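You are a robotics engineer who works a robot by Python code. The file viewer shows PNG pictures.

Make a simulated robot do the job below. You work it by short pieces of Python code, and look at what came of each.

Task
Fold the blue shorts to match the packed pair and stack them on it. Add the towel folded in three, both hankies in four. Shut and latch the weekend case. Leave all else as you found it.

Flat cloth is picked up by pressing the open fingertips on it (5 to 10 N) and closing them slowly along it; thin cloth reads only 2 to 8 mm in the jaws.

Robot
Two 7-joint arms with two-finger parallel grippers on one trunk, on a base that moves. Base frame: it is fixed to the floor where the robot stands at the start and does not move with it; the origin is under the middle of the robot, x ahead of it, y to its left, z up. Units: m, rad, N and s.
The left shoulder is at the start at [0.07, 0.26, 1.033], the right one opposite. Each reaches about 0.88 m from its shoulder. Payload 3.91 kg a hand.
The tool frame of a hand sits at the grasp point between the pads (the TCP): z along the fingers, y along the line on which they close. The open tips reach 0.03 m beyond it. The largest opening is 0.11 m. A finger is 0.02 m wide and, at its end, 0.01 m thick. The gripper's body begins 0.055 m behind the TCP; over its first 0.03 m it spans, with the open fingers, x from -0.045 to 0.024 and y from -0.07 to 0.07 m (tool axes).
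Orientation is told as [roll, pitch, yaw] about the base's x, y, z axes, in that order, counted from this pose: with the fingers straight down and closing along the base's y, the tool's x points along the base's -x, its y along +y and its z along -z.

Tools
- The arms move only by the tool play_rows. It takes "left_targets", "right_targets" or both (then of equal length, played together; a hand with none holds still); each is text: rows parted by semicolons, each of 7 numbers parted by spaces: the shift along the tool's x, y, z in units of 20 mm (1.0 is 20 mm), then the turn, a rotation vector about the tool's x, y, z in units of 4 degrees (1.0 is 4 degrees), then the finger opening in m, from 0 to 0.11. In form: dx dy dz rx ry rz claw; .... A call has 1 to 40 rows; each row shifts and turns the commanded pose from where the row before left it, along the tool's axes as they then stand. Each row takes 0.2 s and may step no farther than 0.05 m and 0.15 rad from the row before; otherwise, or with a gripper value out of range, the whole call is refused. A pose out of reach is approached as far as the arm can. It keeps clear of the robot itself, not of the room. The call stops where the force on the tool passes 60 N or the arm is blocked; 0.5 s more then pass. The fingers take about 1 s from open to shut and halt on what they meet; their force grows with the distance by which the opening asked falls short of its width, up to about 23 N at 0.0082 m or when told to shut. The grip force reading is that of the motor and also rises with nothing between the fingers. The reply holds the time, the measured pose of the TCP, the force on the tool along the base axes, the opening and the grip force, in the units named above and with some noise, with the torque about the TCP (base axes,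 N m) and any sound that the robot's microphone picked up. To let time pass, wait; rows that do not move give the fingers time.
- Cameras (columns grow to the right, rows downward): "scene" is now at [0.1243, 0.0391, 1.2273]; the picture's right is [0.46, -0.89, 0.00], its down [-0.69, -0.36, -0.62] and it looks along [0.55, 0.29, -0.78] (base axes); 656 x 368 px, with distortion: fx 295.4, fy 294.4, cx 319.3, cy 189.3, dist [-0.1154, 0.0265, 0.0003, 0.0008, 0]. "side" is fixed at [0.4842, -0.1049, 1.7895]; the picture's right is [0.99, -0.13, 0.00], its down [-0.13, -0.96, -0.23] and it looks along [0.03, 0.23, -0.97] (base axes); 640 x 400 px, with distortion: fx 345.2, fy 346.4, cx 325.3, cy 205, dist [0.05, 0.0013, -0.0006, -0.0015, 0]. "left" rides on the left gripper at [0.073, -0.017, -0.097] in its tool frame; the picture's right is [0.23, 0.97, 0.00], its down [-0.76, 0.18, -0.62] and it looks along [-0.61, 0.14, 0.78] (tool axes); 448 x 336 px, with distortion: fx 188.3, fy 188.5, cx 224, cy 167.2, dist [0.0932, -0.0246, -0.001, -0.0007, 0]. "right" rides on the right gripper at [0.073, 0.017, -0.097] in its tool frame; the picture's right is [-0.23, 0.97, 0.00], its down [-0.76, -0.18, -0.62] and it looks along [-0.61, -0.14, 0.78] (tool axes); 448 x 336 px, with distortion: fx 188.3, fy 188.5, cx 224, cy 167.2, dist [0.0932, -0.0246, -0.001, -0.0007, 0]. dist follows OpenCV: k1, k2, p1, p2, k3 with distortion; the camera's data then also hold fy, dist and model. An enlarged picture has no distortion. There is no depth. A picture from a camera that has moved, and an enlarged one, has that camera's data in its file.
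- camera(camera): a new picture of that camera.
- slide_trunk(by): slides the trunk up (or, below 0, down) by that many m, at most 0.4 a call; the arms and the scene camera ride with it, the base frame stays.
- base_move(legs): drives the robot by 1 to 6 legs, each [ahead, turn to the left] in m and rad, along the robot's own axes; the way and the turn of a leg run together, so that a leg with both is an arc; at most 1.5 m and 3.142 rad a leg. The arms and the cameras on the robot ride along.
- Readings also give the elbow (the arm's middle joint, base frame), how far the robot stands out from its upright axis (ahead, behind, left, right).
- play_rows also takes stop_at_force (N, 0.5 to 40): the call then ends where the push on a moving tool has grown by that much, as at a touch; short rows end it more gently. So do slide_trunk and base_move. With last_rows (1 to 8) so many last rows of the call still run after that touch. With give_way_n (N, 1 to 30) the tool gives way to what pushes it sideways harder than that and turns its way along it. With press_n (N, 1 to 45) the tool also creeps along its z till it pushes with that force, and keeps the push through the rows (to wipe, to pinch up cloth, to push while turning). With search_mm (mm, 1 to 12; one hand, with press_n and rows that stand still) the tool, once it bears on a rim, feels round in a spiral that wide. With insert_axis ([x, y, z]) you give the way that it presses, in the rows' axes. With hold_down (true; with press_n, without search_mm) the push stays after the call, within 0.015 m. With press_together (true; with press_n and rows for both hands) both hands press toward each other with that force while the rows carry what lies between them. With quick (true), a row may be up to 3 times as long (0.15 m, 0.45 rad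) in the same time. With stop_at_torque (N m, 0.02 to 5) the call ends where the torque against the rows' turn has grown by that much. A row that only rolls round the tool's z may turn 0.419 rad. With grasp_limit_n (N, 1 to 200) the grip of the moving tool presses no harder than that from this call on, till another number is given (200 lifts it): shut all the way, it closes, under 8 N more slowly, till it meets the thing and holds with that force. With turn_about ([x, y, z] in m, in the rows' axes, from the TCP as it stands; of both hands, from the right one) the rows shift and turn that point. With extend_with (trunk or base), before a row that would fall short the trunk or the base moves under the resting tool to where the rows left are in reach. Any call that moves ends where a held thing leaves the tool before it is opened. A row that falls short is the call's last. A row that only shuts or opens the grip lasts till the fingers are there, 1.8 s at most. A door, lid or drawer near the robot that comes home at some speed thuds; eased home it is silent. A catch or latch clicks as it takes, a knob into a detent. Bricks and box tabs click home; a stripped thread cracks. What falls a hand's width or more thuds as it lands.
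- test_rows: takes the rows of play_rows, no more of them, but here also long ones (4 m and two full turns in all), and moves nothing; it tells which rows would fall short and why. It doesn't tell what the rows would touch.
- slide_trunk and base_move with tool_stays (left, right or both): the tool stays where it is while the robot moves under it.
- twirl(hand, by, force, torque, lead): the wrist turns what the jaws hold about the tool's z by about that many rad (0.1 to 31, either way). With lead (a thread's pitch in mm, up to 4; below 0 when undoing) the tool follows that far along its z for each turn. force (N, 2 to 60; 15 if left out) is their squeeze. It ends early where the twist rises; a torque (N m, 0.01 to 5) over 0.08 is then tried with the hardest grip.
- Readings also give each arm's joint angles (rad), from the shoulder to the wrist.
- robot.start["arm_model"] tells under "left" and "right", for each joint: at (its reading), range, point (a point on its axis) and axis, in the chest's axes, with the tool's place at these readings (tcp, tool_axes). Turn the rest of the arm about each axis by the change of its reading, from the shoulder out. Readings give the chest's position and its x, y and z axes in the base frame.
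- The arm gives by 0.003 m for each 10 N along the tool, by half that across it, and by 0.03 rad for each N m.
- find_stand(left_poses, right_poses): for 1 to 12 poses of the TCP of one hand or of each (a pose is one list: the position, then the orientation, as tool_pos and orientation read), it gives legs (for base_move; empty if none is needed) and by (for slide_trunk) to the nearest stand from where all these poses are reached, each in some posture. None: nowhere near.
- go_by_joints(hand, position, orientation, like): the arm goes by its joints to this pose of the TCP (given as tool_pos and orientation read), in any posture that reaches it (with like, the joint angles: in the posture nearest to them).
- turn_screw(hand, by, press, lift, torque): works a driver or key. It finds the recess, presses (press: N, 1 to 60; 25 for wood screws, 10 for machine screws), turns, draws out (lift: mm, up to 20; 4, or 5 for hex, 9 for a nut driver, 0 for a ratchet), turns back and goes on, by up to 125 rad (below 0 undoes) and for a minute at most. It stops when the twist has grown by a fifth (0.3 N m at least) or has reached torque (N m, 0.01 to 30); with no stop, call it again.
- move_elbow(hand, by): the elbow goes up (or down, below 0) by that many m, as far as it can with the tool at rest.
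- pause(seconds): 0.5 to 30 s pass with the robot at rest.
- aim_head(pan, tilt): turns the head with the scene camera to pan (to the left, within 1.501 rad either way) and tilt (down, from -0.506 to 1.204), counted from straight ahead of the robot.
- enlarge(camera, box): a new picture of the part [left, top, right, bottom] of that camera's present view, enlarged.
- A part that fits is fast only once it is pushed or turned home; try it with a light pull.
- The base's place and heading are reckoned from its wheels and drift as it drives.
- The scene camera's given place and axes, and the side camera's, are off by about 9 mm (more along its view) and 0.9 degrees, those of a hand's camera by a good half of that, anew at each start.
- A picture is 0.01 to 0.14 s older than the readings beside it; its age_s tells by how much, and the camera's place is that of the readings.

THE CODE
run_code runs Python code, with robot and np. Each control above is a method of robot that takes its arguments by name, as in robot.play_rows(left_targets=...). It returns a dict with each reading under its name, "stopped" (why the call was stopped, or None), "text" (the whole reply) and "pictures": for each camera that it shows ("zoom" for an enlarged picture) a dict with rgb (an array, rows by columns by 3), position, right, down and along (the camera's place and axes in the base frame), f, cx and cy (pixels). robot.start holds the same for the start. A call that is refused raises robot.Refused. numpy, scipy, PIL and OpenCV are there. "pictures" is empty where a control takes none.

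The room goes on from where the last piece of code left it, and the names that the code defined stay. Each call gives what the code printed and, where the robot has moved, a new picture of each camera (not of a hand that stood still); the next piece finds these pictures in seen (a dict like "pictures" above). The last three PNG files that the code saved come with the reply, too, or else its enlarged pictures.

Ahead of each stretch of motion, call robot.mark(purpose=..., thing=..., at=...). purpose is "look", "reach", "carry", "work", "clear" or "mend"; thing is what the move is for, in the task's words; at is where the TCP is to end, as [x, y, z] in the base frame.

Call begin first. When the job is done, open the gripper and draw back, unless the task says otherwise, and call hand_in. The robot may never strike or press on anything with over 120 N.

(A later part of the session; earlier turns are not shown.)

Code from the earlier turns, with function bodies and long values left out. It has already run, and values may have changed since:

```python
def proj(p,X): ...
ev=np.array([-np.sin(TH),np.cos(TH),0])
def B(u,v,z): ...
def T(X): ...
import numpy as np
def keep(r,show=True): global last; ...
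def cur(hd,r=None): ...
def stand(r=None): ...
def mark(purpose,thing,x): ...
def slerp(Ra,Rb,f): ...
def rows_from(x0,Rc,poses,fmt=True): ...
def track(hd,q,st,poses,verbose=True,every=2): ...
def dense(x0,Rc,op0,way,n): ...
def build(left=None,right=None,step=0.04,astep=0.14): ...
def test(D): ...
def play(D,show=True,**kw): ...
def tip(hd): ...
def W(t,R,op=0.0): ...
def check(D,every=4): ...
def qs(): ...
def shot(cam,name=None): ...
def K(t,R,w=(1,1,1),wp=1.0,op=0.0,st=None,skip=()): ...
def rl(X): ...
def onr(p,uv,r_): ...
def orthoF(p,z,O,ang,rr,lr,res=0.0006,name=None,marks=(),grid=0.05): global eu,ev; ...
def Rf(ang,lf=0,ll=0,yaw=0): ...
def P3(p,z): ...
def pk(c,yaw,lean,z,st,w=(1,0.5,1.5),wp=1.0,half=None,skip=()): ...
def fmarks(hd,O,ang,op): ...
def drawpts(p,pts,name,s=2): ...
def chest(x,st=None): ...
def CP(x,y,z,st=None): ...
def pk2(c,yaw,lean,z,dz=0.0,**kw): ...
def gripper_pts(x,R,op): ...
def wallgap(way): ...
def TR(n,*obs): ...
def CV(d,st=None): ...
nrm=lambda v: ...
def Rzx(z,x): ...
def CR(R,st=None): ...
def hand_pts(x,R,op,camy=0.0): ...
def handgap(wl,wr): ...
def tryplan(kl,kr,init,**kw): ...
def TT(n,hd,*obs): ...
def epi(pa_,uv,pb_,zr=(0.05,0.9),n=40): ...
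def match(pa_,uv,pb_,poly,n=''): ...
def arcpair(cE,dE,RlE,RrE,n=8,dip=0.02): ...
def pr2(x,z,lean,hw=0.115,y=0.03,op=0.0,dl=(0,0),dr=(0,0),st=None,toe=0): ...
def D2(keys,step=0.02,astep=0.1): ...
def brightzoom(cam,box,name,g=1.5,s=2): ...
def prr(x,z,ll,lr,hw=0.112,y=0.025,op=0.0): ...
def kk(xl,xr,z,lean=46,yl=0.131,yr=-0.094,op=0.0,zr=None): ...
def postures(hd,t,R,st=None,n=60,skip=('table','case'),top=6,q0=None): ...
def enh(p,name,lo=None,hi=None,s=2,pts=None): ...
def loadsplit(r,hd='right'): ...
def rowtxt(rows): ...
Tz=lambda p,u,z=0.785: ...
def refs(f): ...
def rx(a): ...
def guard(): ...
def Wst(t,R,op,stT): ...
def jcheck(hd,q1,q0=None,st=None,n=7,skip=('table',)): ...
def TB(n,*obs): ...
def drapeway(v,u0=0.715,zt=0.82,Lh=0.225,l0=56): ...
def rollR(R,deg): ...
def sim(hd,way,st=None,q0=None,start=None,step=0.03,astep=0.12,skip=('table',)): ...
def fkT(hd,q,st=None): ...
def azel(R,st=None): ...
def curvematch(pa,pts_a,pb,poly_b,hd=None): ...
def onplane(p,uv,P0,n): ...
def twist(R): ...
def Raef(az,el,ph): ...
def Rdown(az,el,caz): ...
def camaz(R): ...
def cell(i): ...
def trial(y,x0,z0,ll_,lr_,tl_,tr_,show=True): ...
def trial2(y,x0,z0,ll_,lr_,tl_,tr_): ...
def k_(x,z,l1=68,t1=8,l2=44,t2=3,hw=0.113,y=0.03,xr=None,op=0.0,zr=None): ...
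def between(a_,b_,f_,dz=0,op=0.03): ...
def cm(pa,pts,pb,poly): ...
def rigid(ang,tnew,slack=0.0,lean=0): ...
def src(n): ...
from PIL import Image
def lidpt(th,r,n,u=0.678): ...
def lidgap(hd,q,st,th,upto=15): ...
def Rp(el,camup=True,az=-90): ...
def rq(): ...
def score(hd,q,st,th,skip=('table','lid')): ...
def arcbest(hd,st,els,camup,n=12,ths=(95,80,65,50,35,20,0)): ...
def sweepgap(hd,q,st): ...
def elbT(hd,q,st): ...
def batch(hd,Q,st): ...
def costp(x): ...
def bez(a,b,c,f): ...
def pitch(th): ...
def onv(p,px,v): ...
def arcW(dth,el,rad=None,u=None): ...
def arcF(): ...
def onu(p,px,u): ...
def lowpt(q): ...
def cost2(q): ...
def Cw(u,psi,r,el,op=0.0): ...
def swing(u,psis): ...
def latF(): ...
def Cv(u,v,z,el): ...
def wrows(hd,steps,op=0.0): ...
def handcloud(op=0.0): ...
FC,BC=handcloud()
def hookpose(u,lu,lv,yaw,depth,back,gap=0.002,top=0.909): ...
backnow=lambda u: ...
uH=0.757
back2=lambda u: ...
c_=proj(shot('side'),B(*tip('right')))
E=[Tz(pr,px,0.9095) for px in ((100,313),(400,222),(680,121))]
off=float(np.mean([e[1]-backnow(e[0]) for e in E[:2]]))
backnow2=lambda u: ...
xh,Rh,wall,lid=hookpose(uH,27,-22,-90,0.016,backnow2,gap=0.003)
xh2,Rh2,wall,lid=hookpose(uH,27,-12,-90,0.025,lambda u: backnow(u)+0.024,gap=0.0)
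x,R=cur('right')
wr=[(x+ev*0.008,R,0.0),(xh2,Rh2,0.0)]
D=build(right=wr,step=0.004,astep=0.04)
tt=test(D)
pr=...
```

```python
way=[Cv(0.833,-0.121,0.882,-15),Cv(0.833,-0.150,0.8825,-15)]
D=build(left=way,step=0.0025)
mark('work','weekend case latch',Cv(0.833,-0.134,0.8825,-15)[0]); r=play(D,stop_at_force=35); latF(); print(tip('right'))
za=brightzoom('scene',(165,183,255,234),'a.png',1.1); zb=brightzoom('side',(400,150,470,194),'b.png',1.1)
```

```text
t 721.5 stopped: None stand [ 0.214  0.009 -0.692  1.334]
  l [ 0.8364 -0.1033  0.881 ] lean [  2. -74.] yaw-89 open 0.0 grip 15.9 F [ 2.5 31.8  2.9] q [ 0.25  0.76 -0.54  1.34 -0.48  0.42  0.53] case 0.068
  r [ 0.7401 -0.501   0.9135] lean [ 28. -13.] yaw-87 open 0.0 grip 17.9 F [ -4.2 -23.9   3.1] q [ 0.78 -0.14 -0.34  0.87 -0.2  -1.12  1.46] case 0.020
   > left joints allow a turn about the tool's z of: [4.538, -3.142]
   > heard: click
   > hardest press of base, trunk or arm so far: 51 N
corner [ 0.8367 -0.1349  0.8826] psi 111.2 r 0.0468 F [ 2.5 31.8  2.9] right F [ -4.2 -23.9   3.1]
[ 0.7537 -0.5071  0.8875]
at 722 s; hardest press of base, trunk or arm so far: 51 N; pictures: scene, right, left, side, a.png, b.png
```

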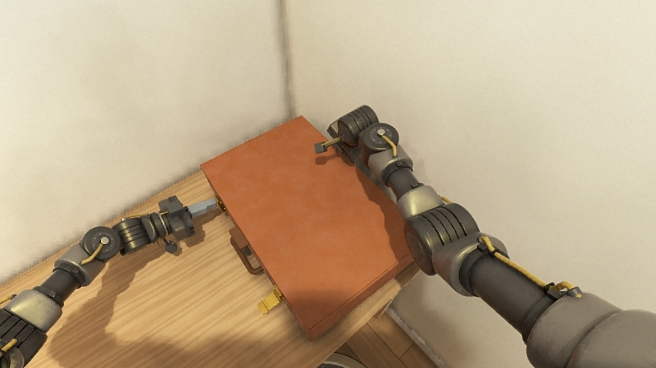

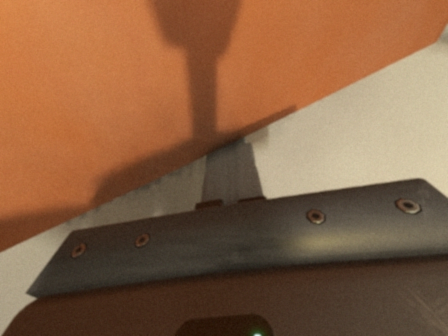

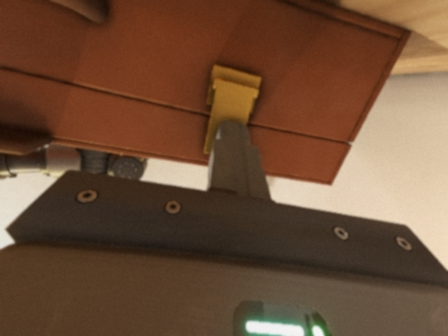

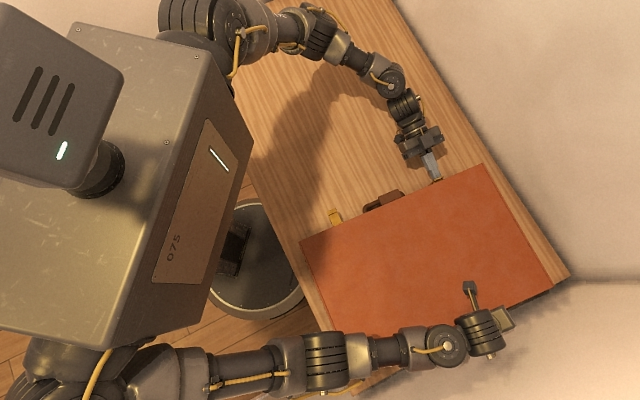

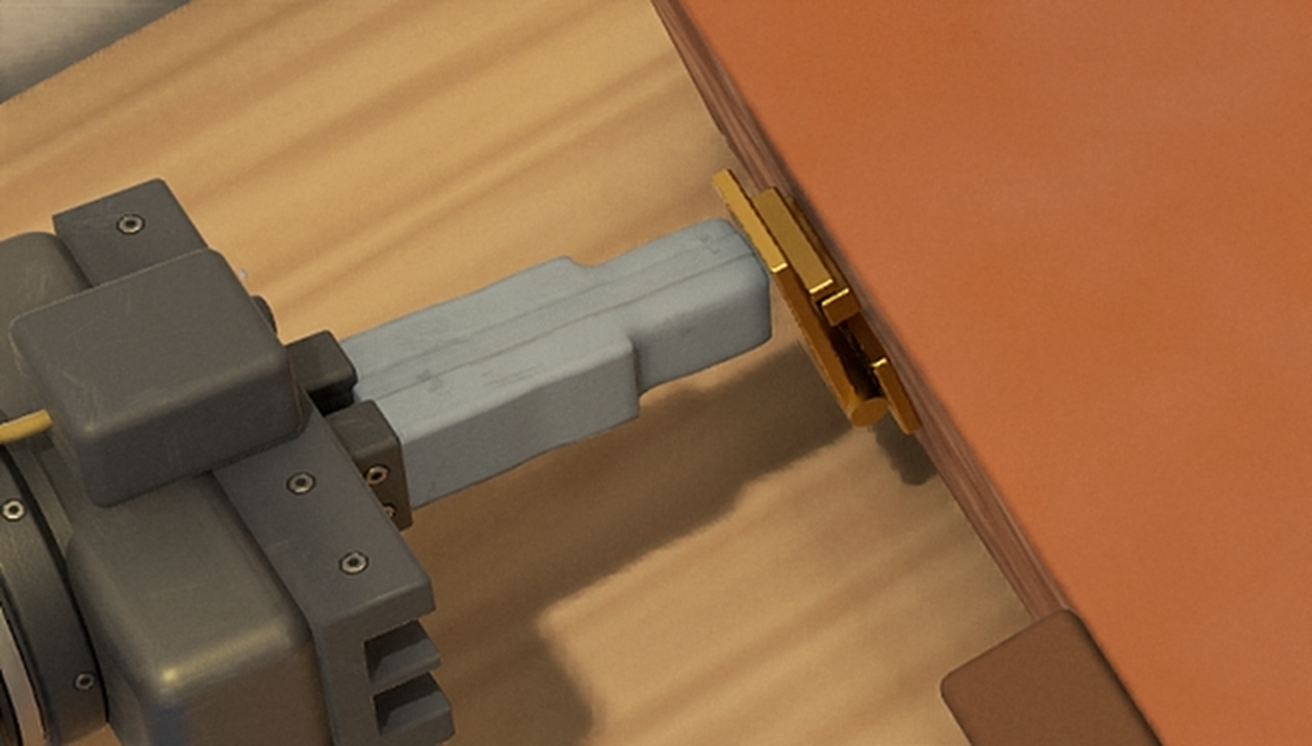

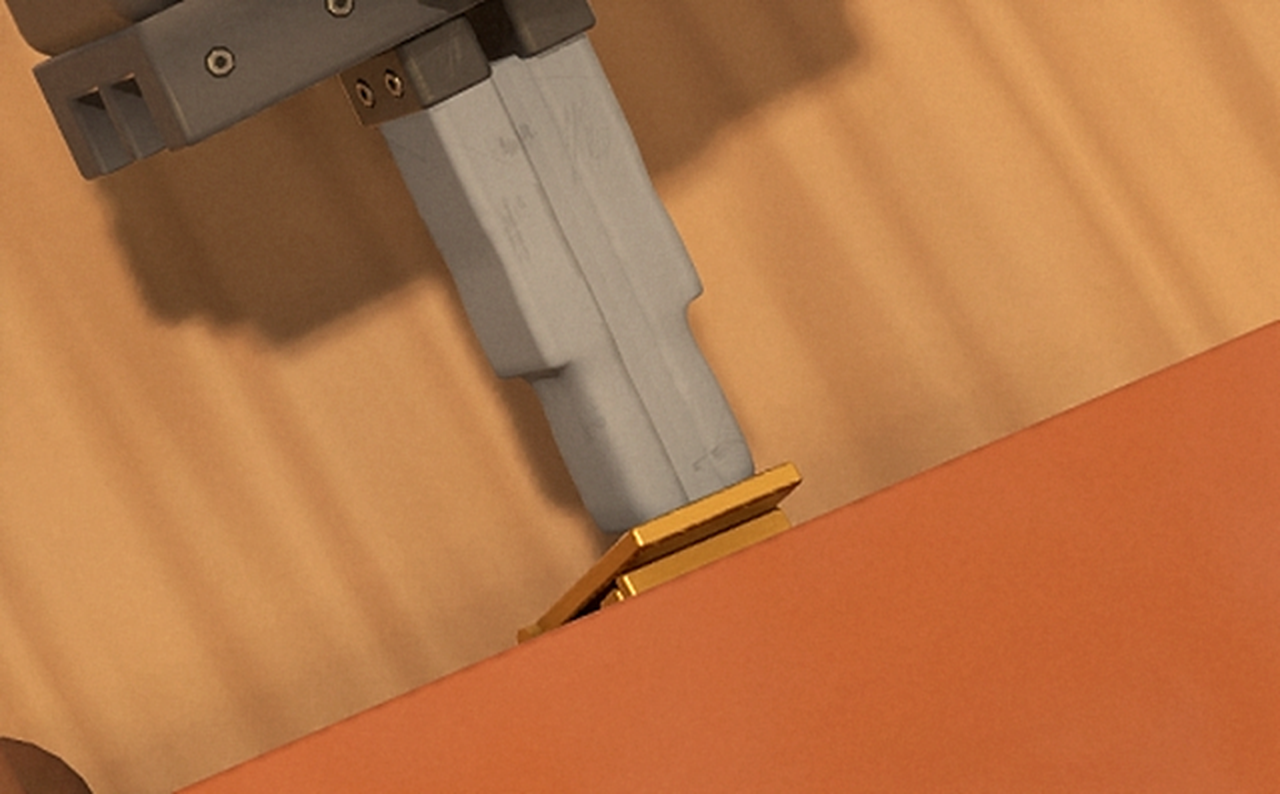

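```python
back3=lambda u: -0.476-(u-0.757)*0.03
out=[]
for lu in (30,35,40,45):
  for lv in (-8,-12,-16):
    best=None
    for yaw in range(-100,31,10):
        x,R,wall,lid=hookpose(0.575,lu,lv,yaw,0.02,back3,gap=0.004)
        if best is None or min(wall,lid)>best[0]: best=(min(wall,lid),yaw,wall,lid,x,R)
    _,yaw,wall,lid,x,R=best
    print(lu,lv,yaw,'wall %.3f lid %.3f'%(wall,lid),sim('right',[(x,R,0.0)],step=0.02,astep=0.05))
for lu,lv,yaw in ((30,-12,-90),(32,-12,-90),(27,-12,-90),(35,-12,-90)):
    x,R,wall,lid=hookpose(0.575,lu,lv,yaw,0.02,back3,gap=0.004); print(lu,lv,yaw,'wall %.3f lid %.3f'%(wall,lid),sim('right',[(x,R,0.0)],step=0.02,astep=0.05))
```

```text
30 -8 -100 wall 0.024 lid 0.016 (2.4028225784326817e-05, {'wallR': 0.023, 'case': 0.017, 'self': 0.006}, array([ 0.29, -0.22,  0.18,  1.7 , -0.5 , -1.49,  1.39]), 0.11)
30 -12 -80 wall 0.025 lid 0.013 (2.4343726781797316e-05, {'wallR': 0.023, 'case': 0.021, 'self': 0.029}, array([ 0.27, -0.09,  0.02,  1.72, -0.6 , -1.43,  1.3 ]), 0.11)
30 -16 -70 wall 0.016 lid 0.019 (2.272277138493267e-05, {'wallR': 0.022, 'case': 0.021, 'self': 0.056}, array([ 0.29,  0.04, -0.16,  1.73, -0.57, -1.38,  1.3 ]), 0.11)
35 -8 -70 wall 0.010 lid 0.017 (7.361749424670252e-05, {'wallR': 0.019, 'case': 0.016, 'self': 0.016}, array([ 0.29, -0.18,  0.25,  1.69, -0.93, -1.37,  1.24]), 0.12)
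35 -12 -70 wall 0.011 lid 0.016 (3.402610142885179e-05, {'wallR': 0.021, 'case': 0.016, 'self': 0.038}, array([ 0.26, -0.05,  0.05,  1.72, -0.77, -1.3 ,  1.28]), 0.11)
35 -16 -70 wall 0.015 lid 0.013 (2.744546792586e-05, {'wallR': 0.022, 'case': 0.016, 'self': 0.06}, array([ 0.25,  0.08, -0.16,  1.75, -0.58, -1.26,  1.33]), 0.12)
40 -8 -70 wall 0.010 lid 0.012 (4.171876754900534e-05, {'wallR': 0.018, 'case': 0.007, 'self': 0.027}, array([ 0.26, -0.11,  0.22,  1.7 , -0.98, -1.23,  1.34]), 0.14)
40 -12 -70 wall 0.010 lid 0.011 (3.6138297912006186e-05, {'wallR': 0.02, 'case': 0.008, 'self': 0.049}, array([ 0.23,  0.01,  0.02,  1.74, -0.78, -1.17,  1.35]), 0.12)
40 -16 -70 wall 0.014 lid 0.009 (3.2930556293539375e-05, {'wallR': 0.022, 'case': 0.008, 'self': 0.061}, array([ 0.22,  0.13, -0.19,  1.77, -0.55, -1.14,  1.36]), 0.12)
45 -8 -70 wall 0.009 lid 0.007 (4.849866186159503e-05, {'wallR': 0.018, 'case': -0.001, 'self': 0.043}, array([ 0.22, -0.03,  0.14,  1.71, -0.94, -1.07,  1.4 ]), 0.12)
45 -12 -70 wall 0.010 lid 0.007 (4.281712912377221e-05, {'wallR': 0.02, 'case': -0.001, 'self': 0.055}, array([ 0.19,  0.07, -0.04,  1.75, -0.73, -1.03,  1.38]), 0.12)
45 -16 -70 wall 0.013 lid 0.004 (3.9258934401839746e-05, {'wallR': 0.022, 'case': -0.001, 'self': 0.062}, array([ 0.19,  0.18, -0.23,  1.78, -0.5 , -1.01,  1.37]), 0.13)
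30 -12 -90 wall 0.036 lid 0.012 (2.3481505590389834e-05, {'wallR': 0.024, 'case': 0.018, 'self': 0.025}, array([ 0.26, -0.11,  0.01,  1.73, -0.5 , -1.43,  1.38]), 0.11)
32 -12 -90 wall 0.035 lid 0.009 (2.549343697653438e-05, {'wallR': 0.023, 'case': 0.015, 'self': 0.023}, array([ 0.25, -0.12,  0.04,  1.73, -0.53, -1.4 ,  1.38]), 0.11)
27 -12 -90 wall 0.036 lid 0.018 (2.825874528963358e-05, {'wallR': 0.024, 'case': 0.021, 'self': 0.029}, array([ 0.29, -0.09, -0.03,  1.71, -0.46, -1.49,  1.38]), 0.12)
35 -12 -90 wall 0.035 lid 0.003 (3.179911021304789e-05, {'wallR': 0.023, 'case': 0.01, 'self': 0.021}, array([ 0.23, -0.13,  0.08,  1.75, -0.58, -1.34,  1.39]), 0.12)
at 722 s; hardest press of base, trunk or arm so far: 51 N; pictures: none, as the robot has not moved
```

```python
xs,Rs,_=Cv(0.833,-0.150,0.8825,-15)
w0=Cw(0.530,-37,0.0465,-38); R38=w0[1]; pre=(w0[0]-R38[:,2]*0.038+ev*0.012,R38,0.0)
ts=xs+0.03*Rs[:,2]
wl=[(xs+ev*d_,Rs,0.0) for d_ in (0.012,0.03,0.055)]
a_=ts+ev*0.055; b_=np.array([0.78,0.03,0.875]); c_=pre[0]+0.03*R38[:,2]
fs=np.linspace(0,1,13)[1:]
wl+=[W(bez(a_,b_,c_,f_),slerp(Rs,R38,f_),0.0) for f_ in fs]
print([ (w_[0]+0.03*w_[1][:,2]).round(3).tolist() for w_ in wl[2::2]])
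Q=track('left',qs()['left'],stand(),wl,every=3)
rowsL=rows_from(xs,Rs,wl)
rowsR=wrows('right',[(0,0,0)]*3+[(0,2.5,0)]*4+[(0,0,0)]*2+[(0,-3,0)]*2+[(0,0,0)]*4)
tt=robot.test_rows(left_targets=rowsL,right_targets=rowsR)['text']; print(tt)
if 'every row' in tt:
    mark('reach','weekend case latch',pre[0]); r=keep(robot.play_rows(left_targets=rowsL,right_targets=rowsR)); print(tip('left'),c_,tip('right'))
    za=brightzoom('scene',(210,270,320,332),'a.png',1.1); zb=brightzoom('side',(290,180,370,230),'b.png',1.1)
    zf=brightzoom('scene',(190,185,250,219),'c.png',1.1); s1=shot('scene'); s2=shot('side'); pr=shot('right'); pl=shot('left')
```

```text
[[0.815, -0.095, 0.873], [0.797, -0.059, 0.872], [0.767, -0.033, 0.869], [0.725, -0.017, 0.862], [0.671, -0.012, 0.853], [0.605, -0.018, 0.841], [0.526, -0.033, 0.827]]
l 0 [ 0.829 -0.107  0.881] e0.000 [ 0.24  0.76 -0.54  1.35 -0.48  0.42  0.52] elb [0.66 0.3  1.06] case 0.065 cam 0.122
l 3 [ 0.808 -0.047  0.882] e0.000 [ 0.07  0.87 -0.47  1.49 -0.44  0.43  0.55] elb [0.65 0.35 1.08] cam 0.122 case 0.124
l 6 [ 0.767 -0.005  0.88 ] e0.000 [-0.12  0.96 -0.41  1.68 -0.38  0.32  0.59] elb [0.63 0.4  1.11] cam 0.121 case 0.162
l 9 [0.7   0.013 0.872] e0.000 [-0.3   1.   -0.4   1.89 -0.3   0.13  0.57] elb [0.6  0.43 1.12] cam 0.118 rail 0.174
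l 12 [0.605 0.007 0.858] e0.000 [-0.43  0.92 -0.47  2.08 -0.23 -0.15  0.46] elb [0.56 0.44 1.1 ] cam 0.110 case 0.165
l 14 [ 0.526 -0.01   0.845] e0.000 [-0.49  0.78 -0.56  2.16 -0.18 -0.37  0.29] elb [0.51 0.43 1.07] cam 0.101 case 0.144
every row is in reach
t 725.7 stopped: None stand [ 0.215  0.007 -0.692  1.334]
  l [ 0.5239 -0.0078  0.8468] lean [  0. -52.] yaw-90 open 0.0 grip 16.1 F [-0.3  0.1  0.1] q [-0.51  0.77 -0.54  2.17 -0.18 -0.38  0.28] cam 0.100
  r [ 0.7435 -0.4883  0.9106] lean [ 28. -12.] yaw-87 open 0.0 grip 17.9 F [ 0.7 -0.9  0.1] q [ 0.76 -0.15 -0.35  0.88 -0.2  -1.13  1.47] case 0.019
   > left joints allow a turn about the tool's z of: [3.316, -2.793]
   > right joints allow a turn about the tool's z of: [0.873, -6.283]
   > hardest press of base, trunk or arm so far: 51 N
[ 0.524  -0.0313  0.8282] [ 0.5261 -0.0334  0.8265] [ 0.7571 -0.4941  0.8845]
at 726 s; hardest press of base, trunk or arm so far: 51 N; pictures: scene, right, left, side, a.png, b.png, c.png
```

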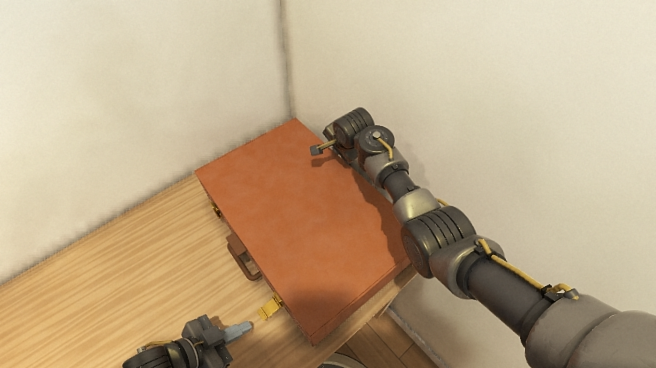

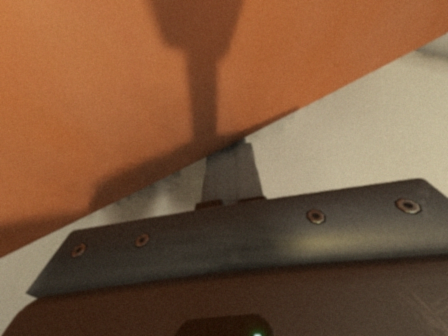

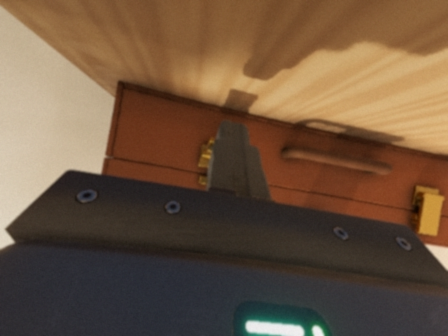

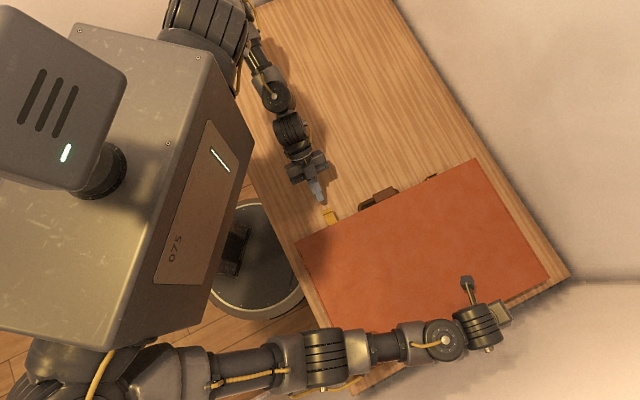

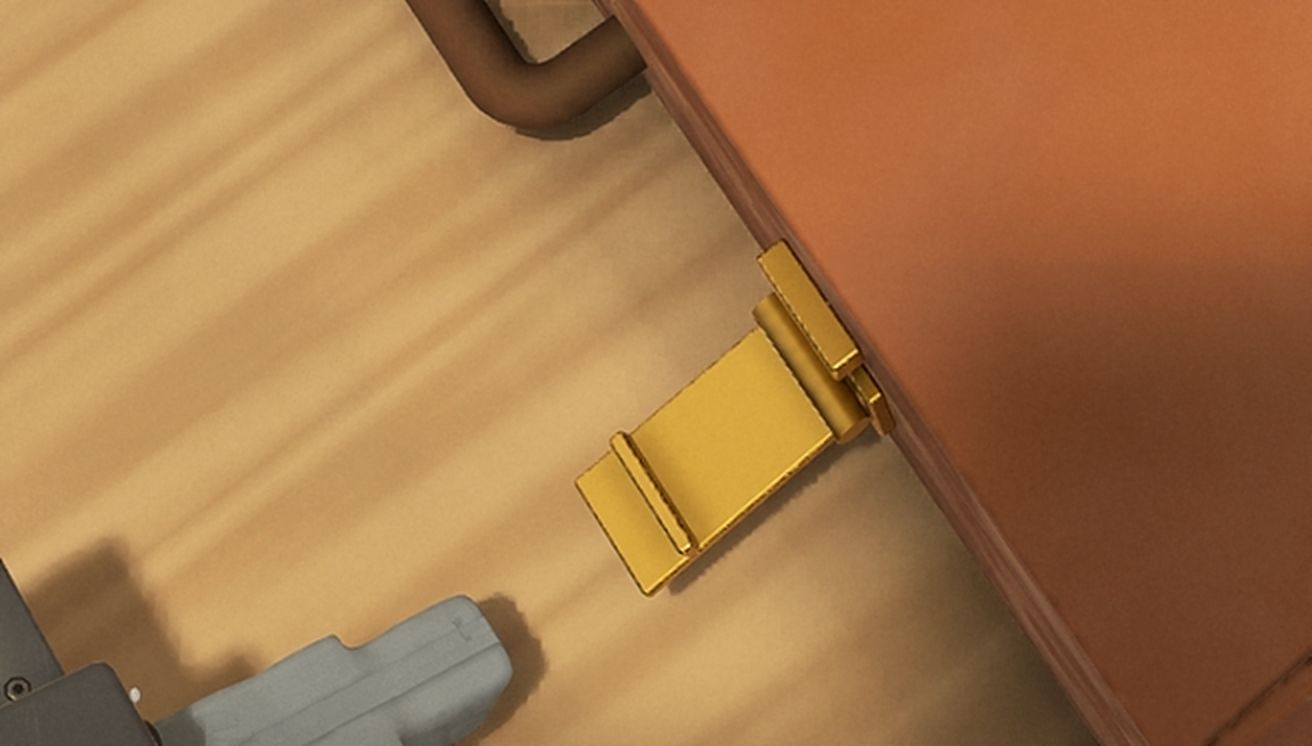

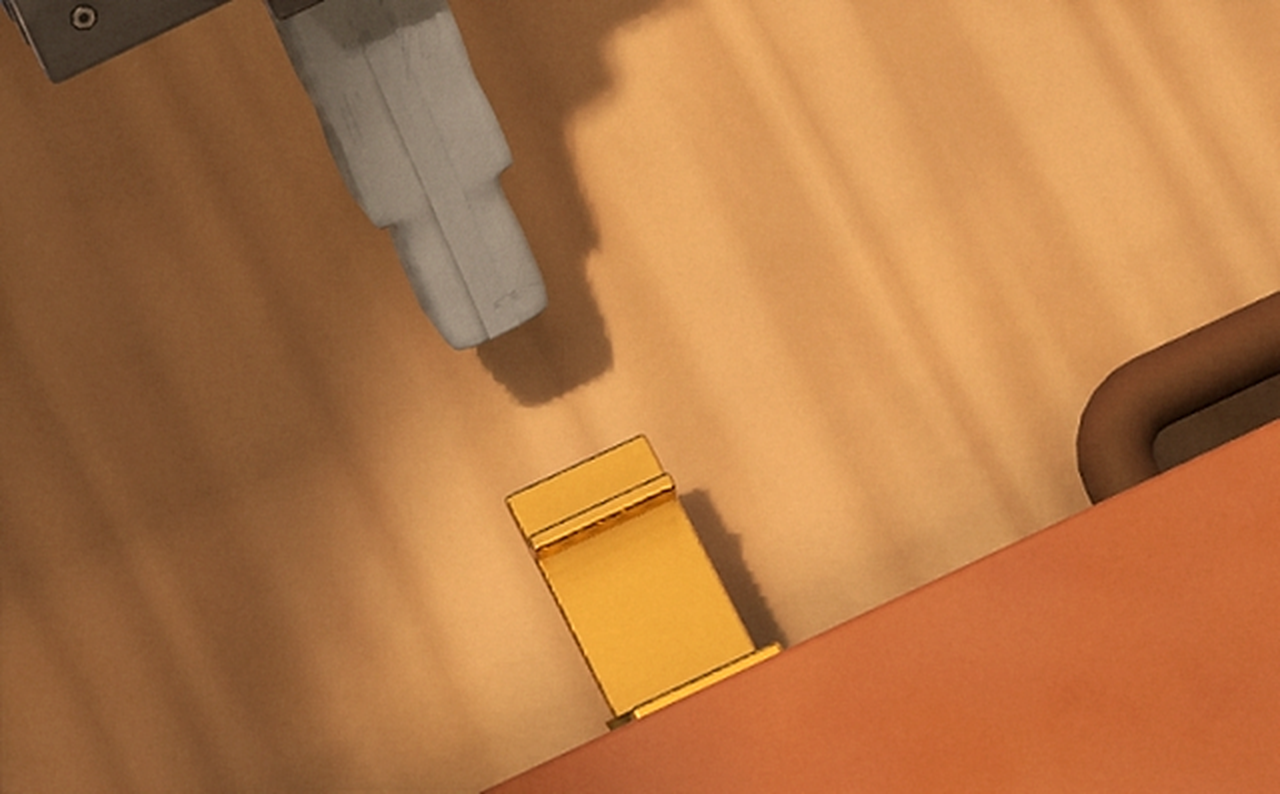

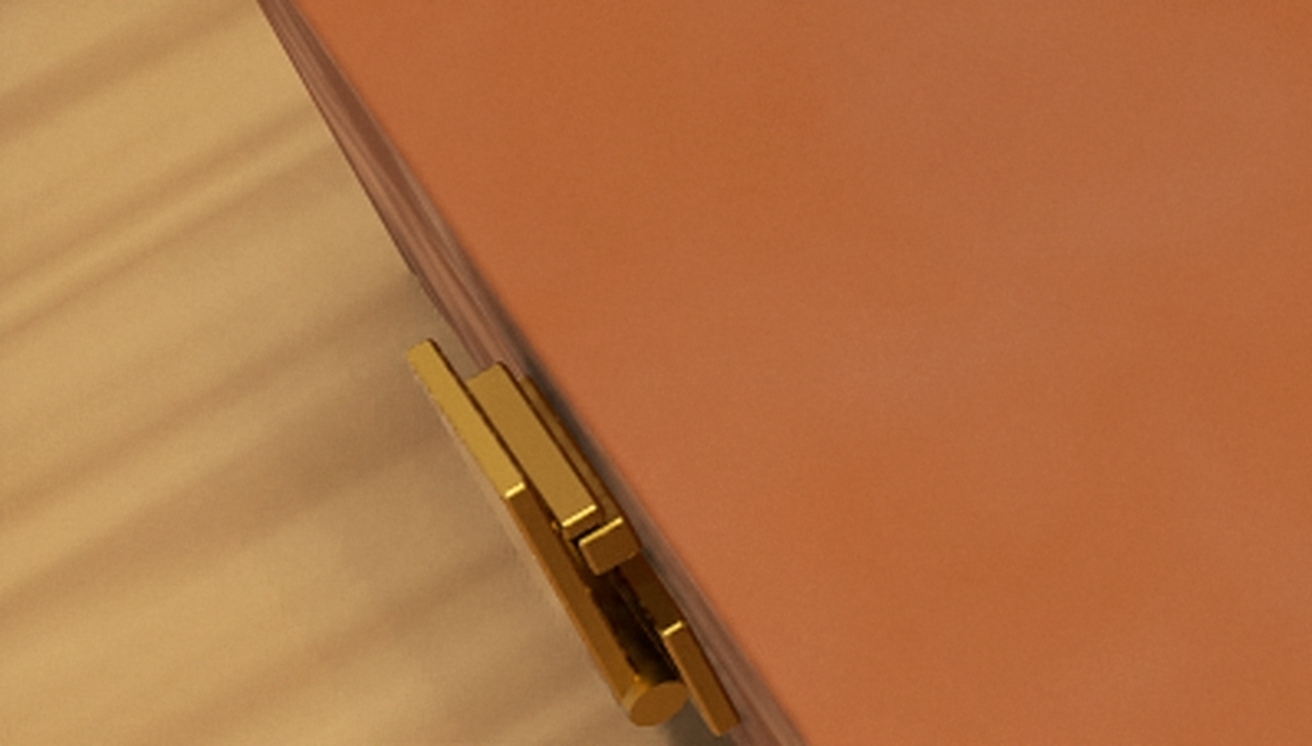

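```python
zf_=0.832
A=[(Tz(p,a,zf_)+Tz(p,b,zf_))/2 for p,a,b in ((za,(646,595),(576,481)),(zb,(505,498),(643,434)))]
x,R=cur('left'); C=x+R@np.array([-0.01,0,0.03])
Fg=[Tz(za,(497,643),C[2]),Tz(zb,(490,338),C[2])]
for a,f2 in zip(A,Fg): print('flap tip',a.round(4),'finger seen',f2.round(4),'told',C.round(4),'-> flap tip in arm terms',(a-f2+C).round(4))
for n,px in (('FF',(388,340)),('FB',(590,235)),('NF',(619,673))): print('scene',n,Tz(s1,px,0.908).round(3))
for n,px in (('FF',(949,315)),('FB',(1100,559)),('NF',(589,482))): print('side',n,Tz(s2,px,0.908).round(3))
E=[Tz(pr,px,0.9095) for px in ((0,516),(300,380),(600,228),(890,68))]
for e in E: print(e.round(4))
Image.fromarray(pr['rgb']).resize((896,672),Image.LANCZOS).save('a.png')
```

```text
flap tip [ 0.5224 -0.0634  0.832 ] finger seen [ 0.5191 -0.0357  0.836 ] told [ 0.524  -0.0375  0.836 ] -> flap tip in arm terms [ 0.5273 -0.0652  0.832 ]
flap tip [ 0.5202 -0.0665  0.832 ] finger seen [ 0.5169 -0.0396  0.836 ] told [ 0.524  -0.0375  0.836 ] -> flap tip in arm terms [ 0.5273 -0.0645  0.832 ]
scene FF [ 0.945 -0.133  0.908]
scene FB [ 0.936 -0.48   0.908]
scene NF [ 0.407 -0.118  0.908]
side FF [ 0.934 -0.134  0.908]
side FB [ 0.925 -0.485  0.908]
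side NF [ 0.403 -0.118  0.908]
[ 0.6272 -0.4756  0.9095]
[ 0.6923 -0.4815  0.9095]
[ 0.8009 -0.4853  0.9095]
[ 0.942  -0.4848  0.9095]
at 726 s; hardest press of base, trunk or arm so far: 51 N; pictures: a.png
```

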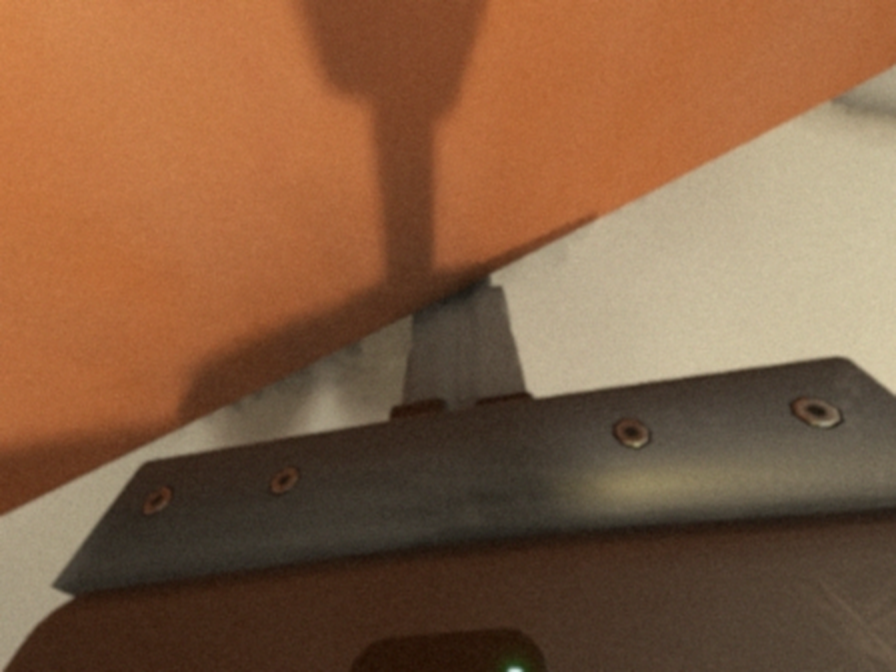

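```python
x,R=cur('right'); P=FC@R.T+x; m=P[:,2]<0.909; i=np.argmax(np.where(m,P[:,1],-9)); print('contact',P[i].round(4))
ub,vb=P[i][:2]; back4=lambda u: vb-(u-ub)*0.028
xh3,Rh3,wall,lid=hookpose(0.565,32,-17,-76,0.021,back4,gap=0.004); print(xh3.round(4),wall,lid)
wr=[(x-ev*0.005,R,0.0)]
for f_ in np.linspace(0,1,10)[1:]:
    Rk=slerp(R,Rh3,f_); xk=x+(xh3-x)*f_; Pk=FC@Rk.T+xk; mk=Pk[:,2]<0.909
    xk[1]+=(back4(Pk[mk,0])-(0.006 if f_<1 else 0.003)-Pk[mk,1]).min(); wr.append((xk,Rk,0.0))
print([round(float((BC@w_[1].T+w_[0])[:,1].min()+0.556),3) for w_ in wr],[round(float((BC@w_[1].T+w_[0])[:,2].min()),3) for w_ in wr])
PIN=np.array([-0.114,0.839]); uN=0.5265
xl,Rl_=cur('left'); w0=Cw(uN,-37,0.0465,-38); mid=(w0[0]-w0[1][:,2]*0.035,w0[1],0.0)
wl=dense(xl,Rl_,0.0,[mid,w0],[4,6])
D={'left':wl,'right':wr}; ok=check(D,3)
if ok:
    mark('reach','weekend case latch',w0[0]); r=play(D); latF(); print(tip('right'))
    pr=brightzoom('right',(130,50,330,200),'a.png',1.2); pl=brightzoom('left',(140,40,320,175),'b.png',1.3)
```

```text
contact [ 0.7269 -0.4782  0.9066]
[ 0.5493 -0.489   0.9122] 0.019707395503697045 0.007858143038195887
[0.026, 0.024, 0.023, 0.022, 0.021, 0.021, 0.02, 0.019, 0.018, 0.021] [0.922, 0.921, 0.921, 0.92, 0.919, 0.919, 0.918, 0.917, 0.917, 0.916]
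10 every row is in reach
l 0 [ 0.525 -0.011  0.846] e0.000 [-0.5   0.77 -0.55  2.17 -0.18 -0.38  0.28] elb [0.51 0.43 1.07] cam 0.100 case 0.143
l 3 [ 0.526 -0.019  0.843] e0.000 [-0.47  0.75 -0.55  2.15 -0.19 -0.39  0.29] elb [0.51 0.42 1.07] cam 0.100 case 0.134
l 6 [ 0.526 -0.033  0.832] e0.000 [-0.44  0.71 -0.57  2.11 -0.21 -0.39  0.28] elb [0.5  0.41 1.05] cam 0.100 case 0.121
l 9 [ 0.526 -0.047  0.822] e0.000 [-0.4   0.67 -0.59  2.06 -0.22 -0.4   0.26] elb [0.5  0.39 1.04] cam 0.099 case 0.107
r 0 [ 0.745 -0.493  0.911] e0.000 [ 0.78 -0.15 -0.34  0.86 -0.2  -1.11  1.46] elb [ 0.36 -0.37  1.09] case 0.018 wallR 0.029
r 3 [ 0.679 -0.493  0.911] e0.000 [ 0.57 -0.05 -0.33  1.27 -0.29 -1.25  1.44] elb [ 0.3  -0.36  1.03] case 0.018 wallR 0.028
r 6 [ 0.614 -0.492  0.912] e0.000 [ 0.4   0.03 -0.27  1.55 -0.39 -1.31  1.41] elb [ 0.24 -0.35  1.  ] case 0.017 wallR 0.028
r 9 [ 0.549 -0.488  0.912] e0.000 [ 0.24  0.07 -0.17  1.78 -0.51 -1.33  1.35] elb [ 0.18 -0.33  0.97] case 0.017 wallR 0.031
gap 0.334
t 728.3 stopped: None stand [ 0.215  0.007 -0.692  1.333]
  l [ 0.5261 -0.0473  0.8221] lean [ -0. -52.] yaw-90 open 0.0 grip 16.0 F [-0.7  0.1  0.2] q [-0.4   0.67 -0.59  2.07 -0.22 -0.4   0.27] cam 0.099
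  r [ 0.5492 -0.4873  0.9124] lean [ 33. -19.] yaw-70 open 0.0 grip 18.1 F [ 0.3 -0.3 -0.4] q [ 0.24  0.07 -0.17  1.78 -0.51 -1.34  1.36] case 0.017
   > left joints allow a turn about the tool's z of: [3.316, -2.793]
   > right joints allow a turn about the tool's z of: [1.745, -6.283]
   > hardest press of base, trunk or arm so far: 51 N
corner [ 0.5261 -0.0772  0.8116] psi -36.6 r 0.0459 F [-0.7  0.1  0.2] right F [ 0.3 -0.3 -0.4]
[ 0.5649 -0.4957  0.8882]
at 728 s; hardest press of base, trunk or arm so far: 51 N; pictures: scene, right, left, side, a.png, b.png
```

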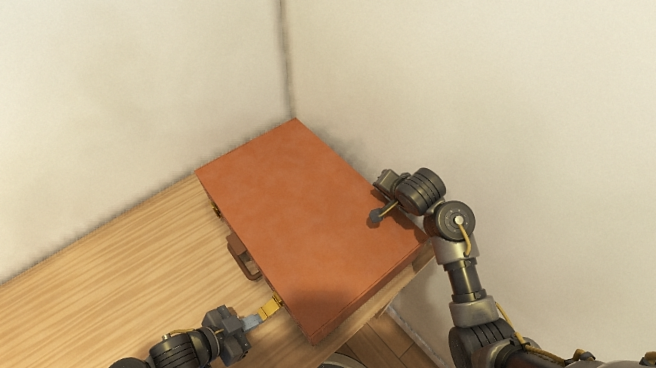

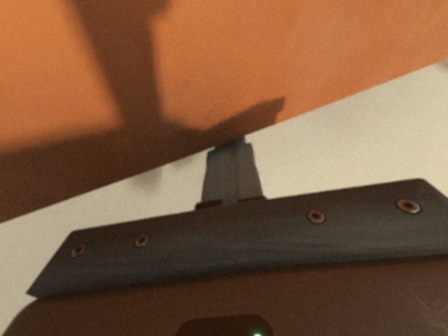

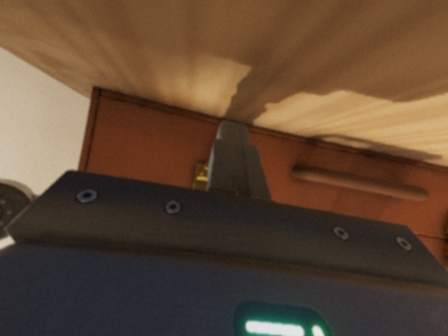

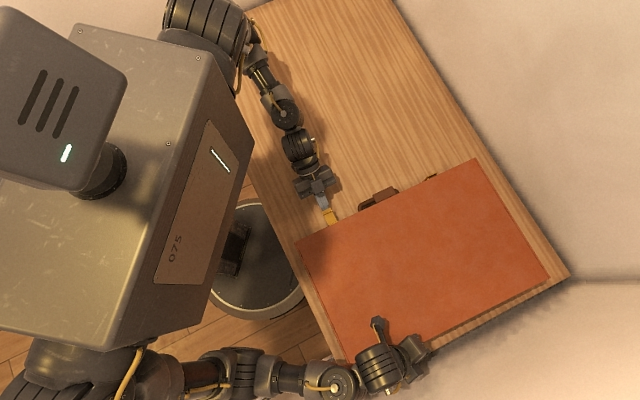

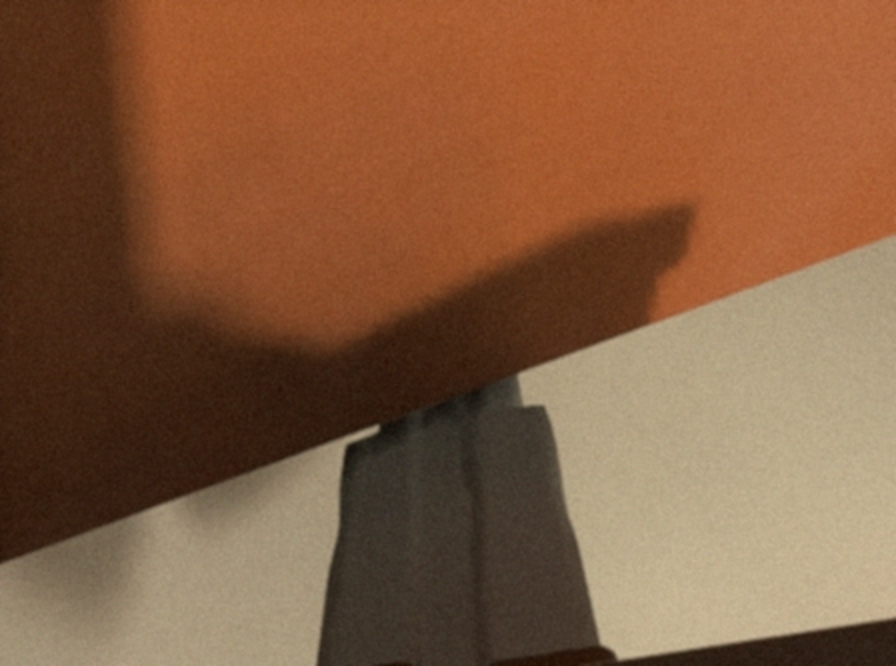

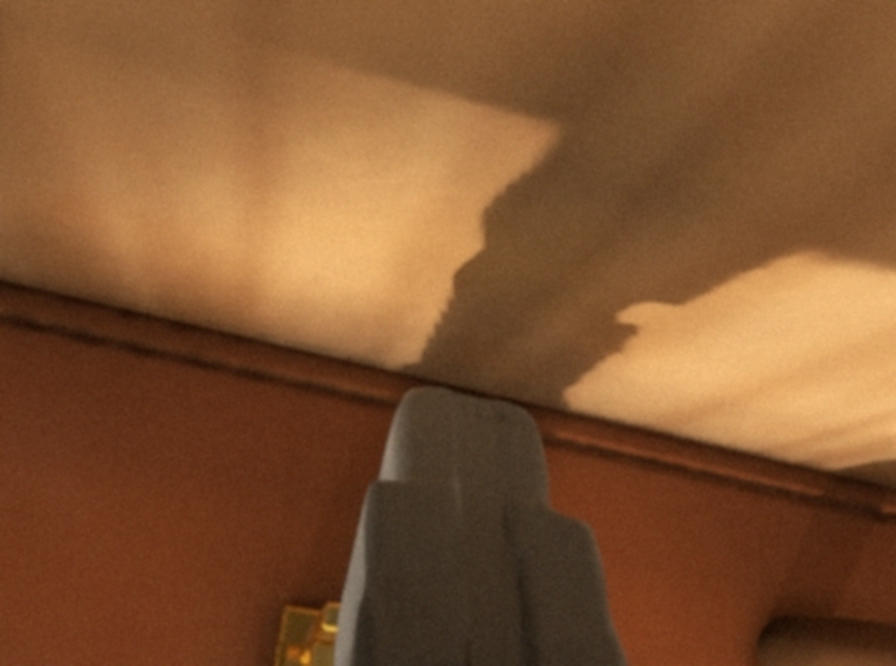

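```python
wl=swing(uN,[-25,-12,0,12,24,36,48,58,68])
xr,Rr=cur('right'); wr=[(xr+ev*0.003*min(1,(i+1)/4),Rr,0.0) for i in range(len(wl))]
D={'left':wl,'right':wr}; tt=test(D); print(tt)
if 'every row' in tt:
    mark('work','weekend case latch',wl[-1][0]); r=play(D,show=False); latF()
    zs_=brightzoom('scene',(235,275,315,320),'b.png',1.1)
    if abs(T(r['left_contact_force'])[1])<6 and r['stopped'] is None:
        way=[Cv(uN,-0.103,0.879,-15),Cv(uN,-0.107,0.8815,-15),Cv(uN,-0.134,0.882,-15)]
        D=build(left=way,step=0.0025)
        mark('work','weekend case latch',Cv(uN,-0.119,0.882,-15)[0]); r=play(D,stop_at_force=36); latF(); print(tip('right'))
        za=brightzoom('scene',(240,275,320,320),'a.png',1.1)
```

```text
every row is in reach
corner [ 0.5264 -0.1     0.8759] psi 69.2 r 0.0395 F [-0.4  0.4  0.3] right F [ 0.1 -0.3 -0.1]
t 734.3 stopped: None stand [ 0.214  0.009 -0.692  1.333]
  l [ 0.5242 -0.0891  0.8794] lean [ -2. -75.] yaw-90 open 0.0 grip 15.9 F [-4.4 35.1  2.6] q [-0.4   0.61 -0.57  2.03 -0.16 -0.01  0.21] case 0.083
  r [ 0.5485 -0.492   0.9147] lean [ 33. -20.] yaw-70 open 0.0 grip 17.8 F [  5.1 -24.9   1.9] q [ 0.24  0.08 -0.18  1.78 -0.5  -1.33  1.36] case 0.019
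   > left joints allow a turn about the tool's z of: [3.316, -2.793]
   > heard: click
   > hardest press of base, trunk or arm so far: 51 N
corner [ 0.524  -0.1207  0.8811] psi 99.0 r 0.0427 F [-4.4 35.1  2.6] right F [  5.1 -24.9   1.9]
[ 0.5642 -0.5006  0.8906]
at 734 s; hardest press of base, trunk or arm so far: 51 N; pictures: scene, right, left, side, b.png, a.png
```

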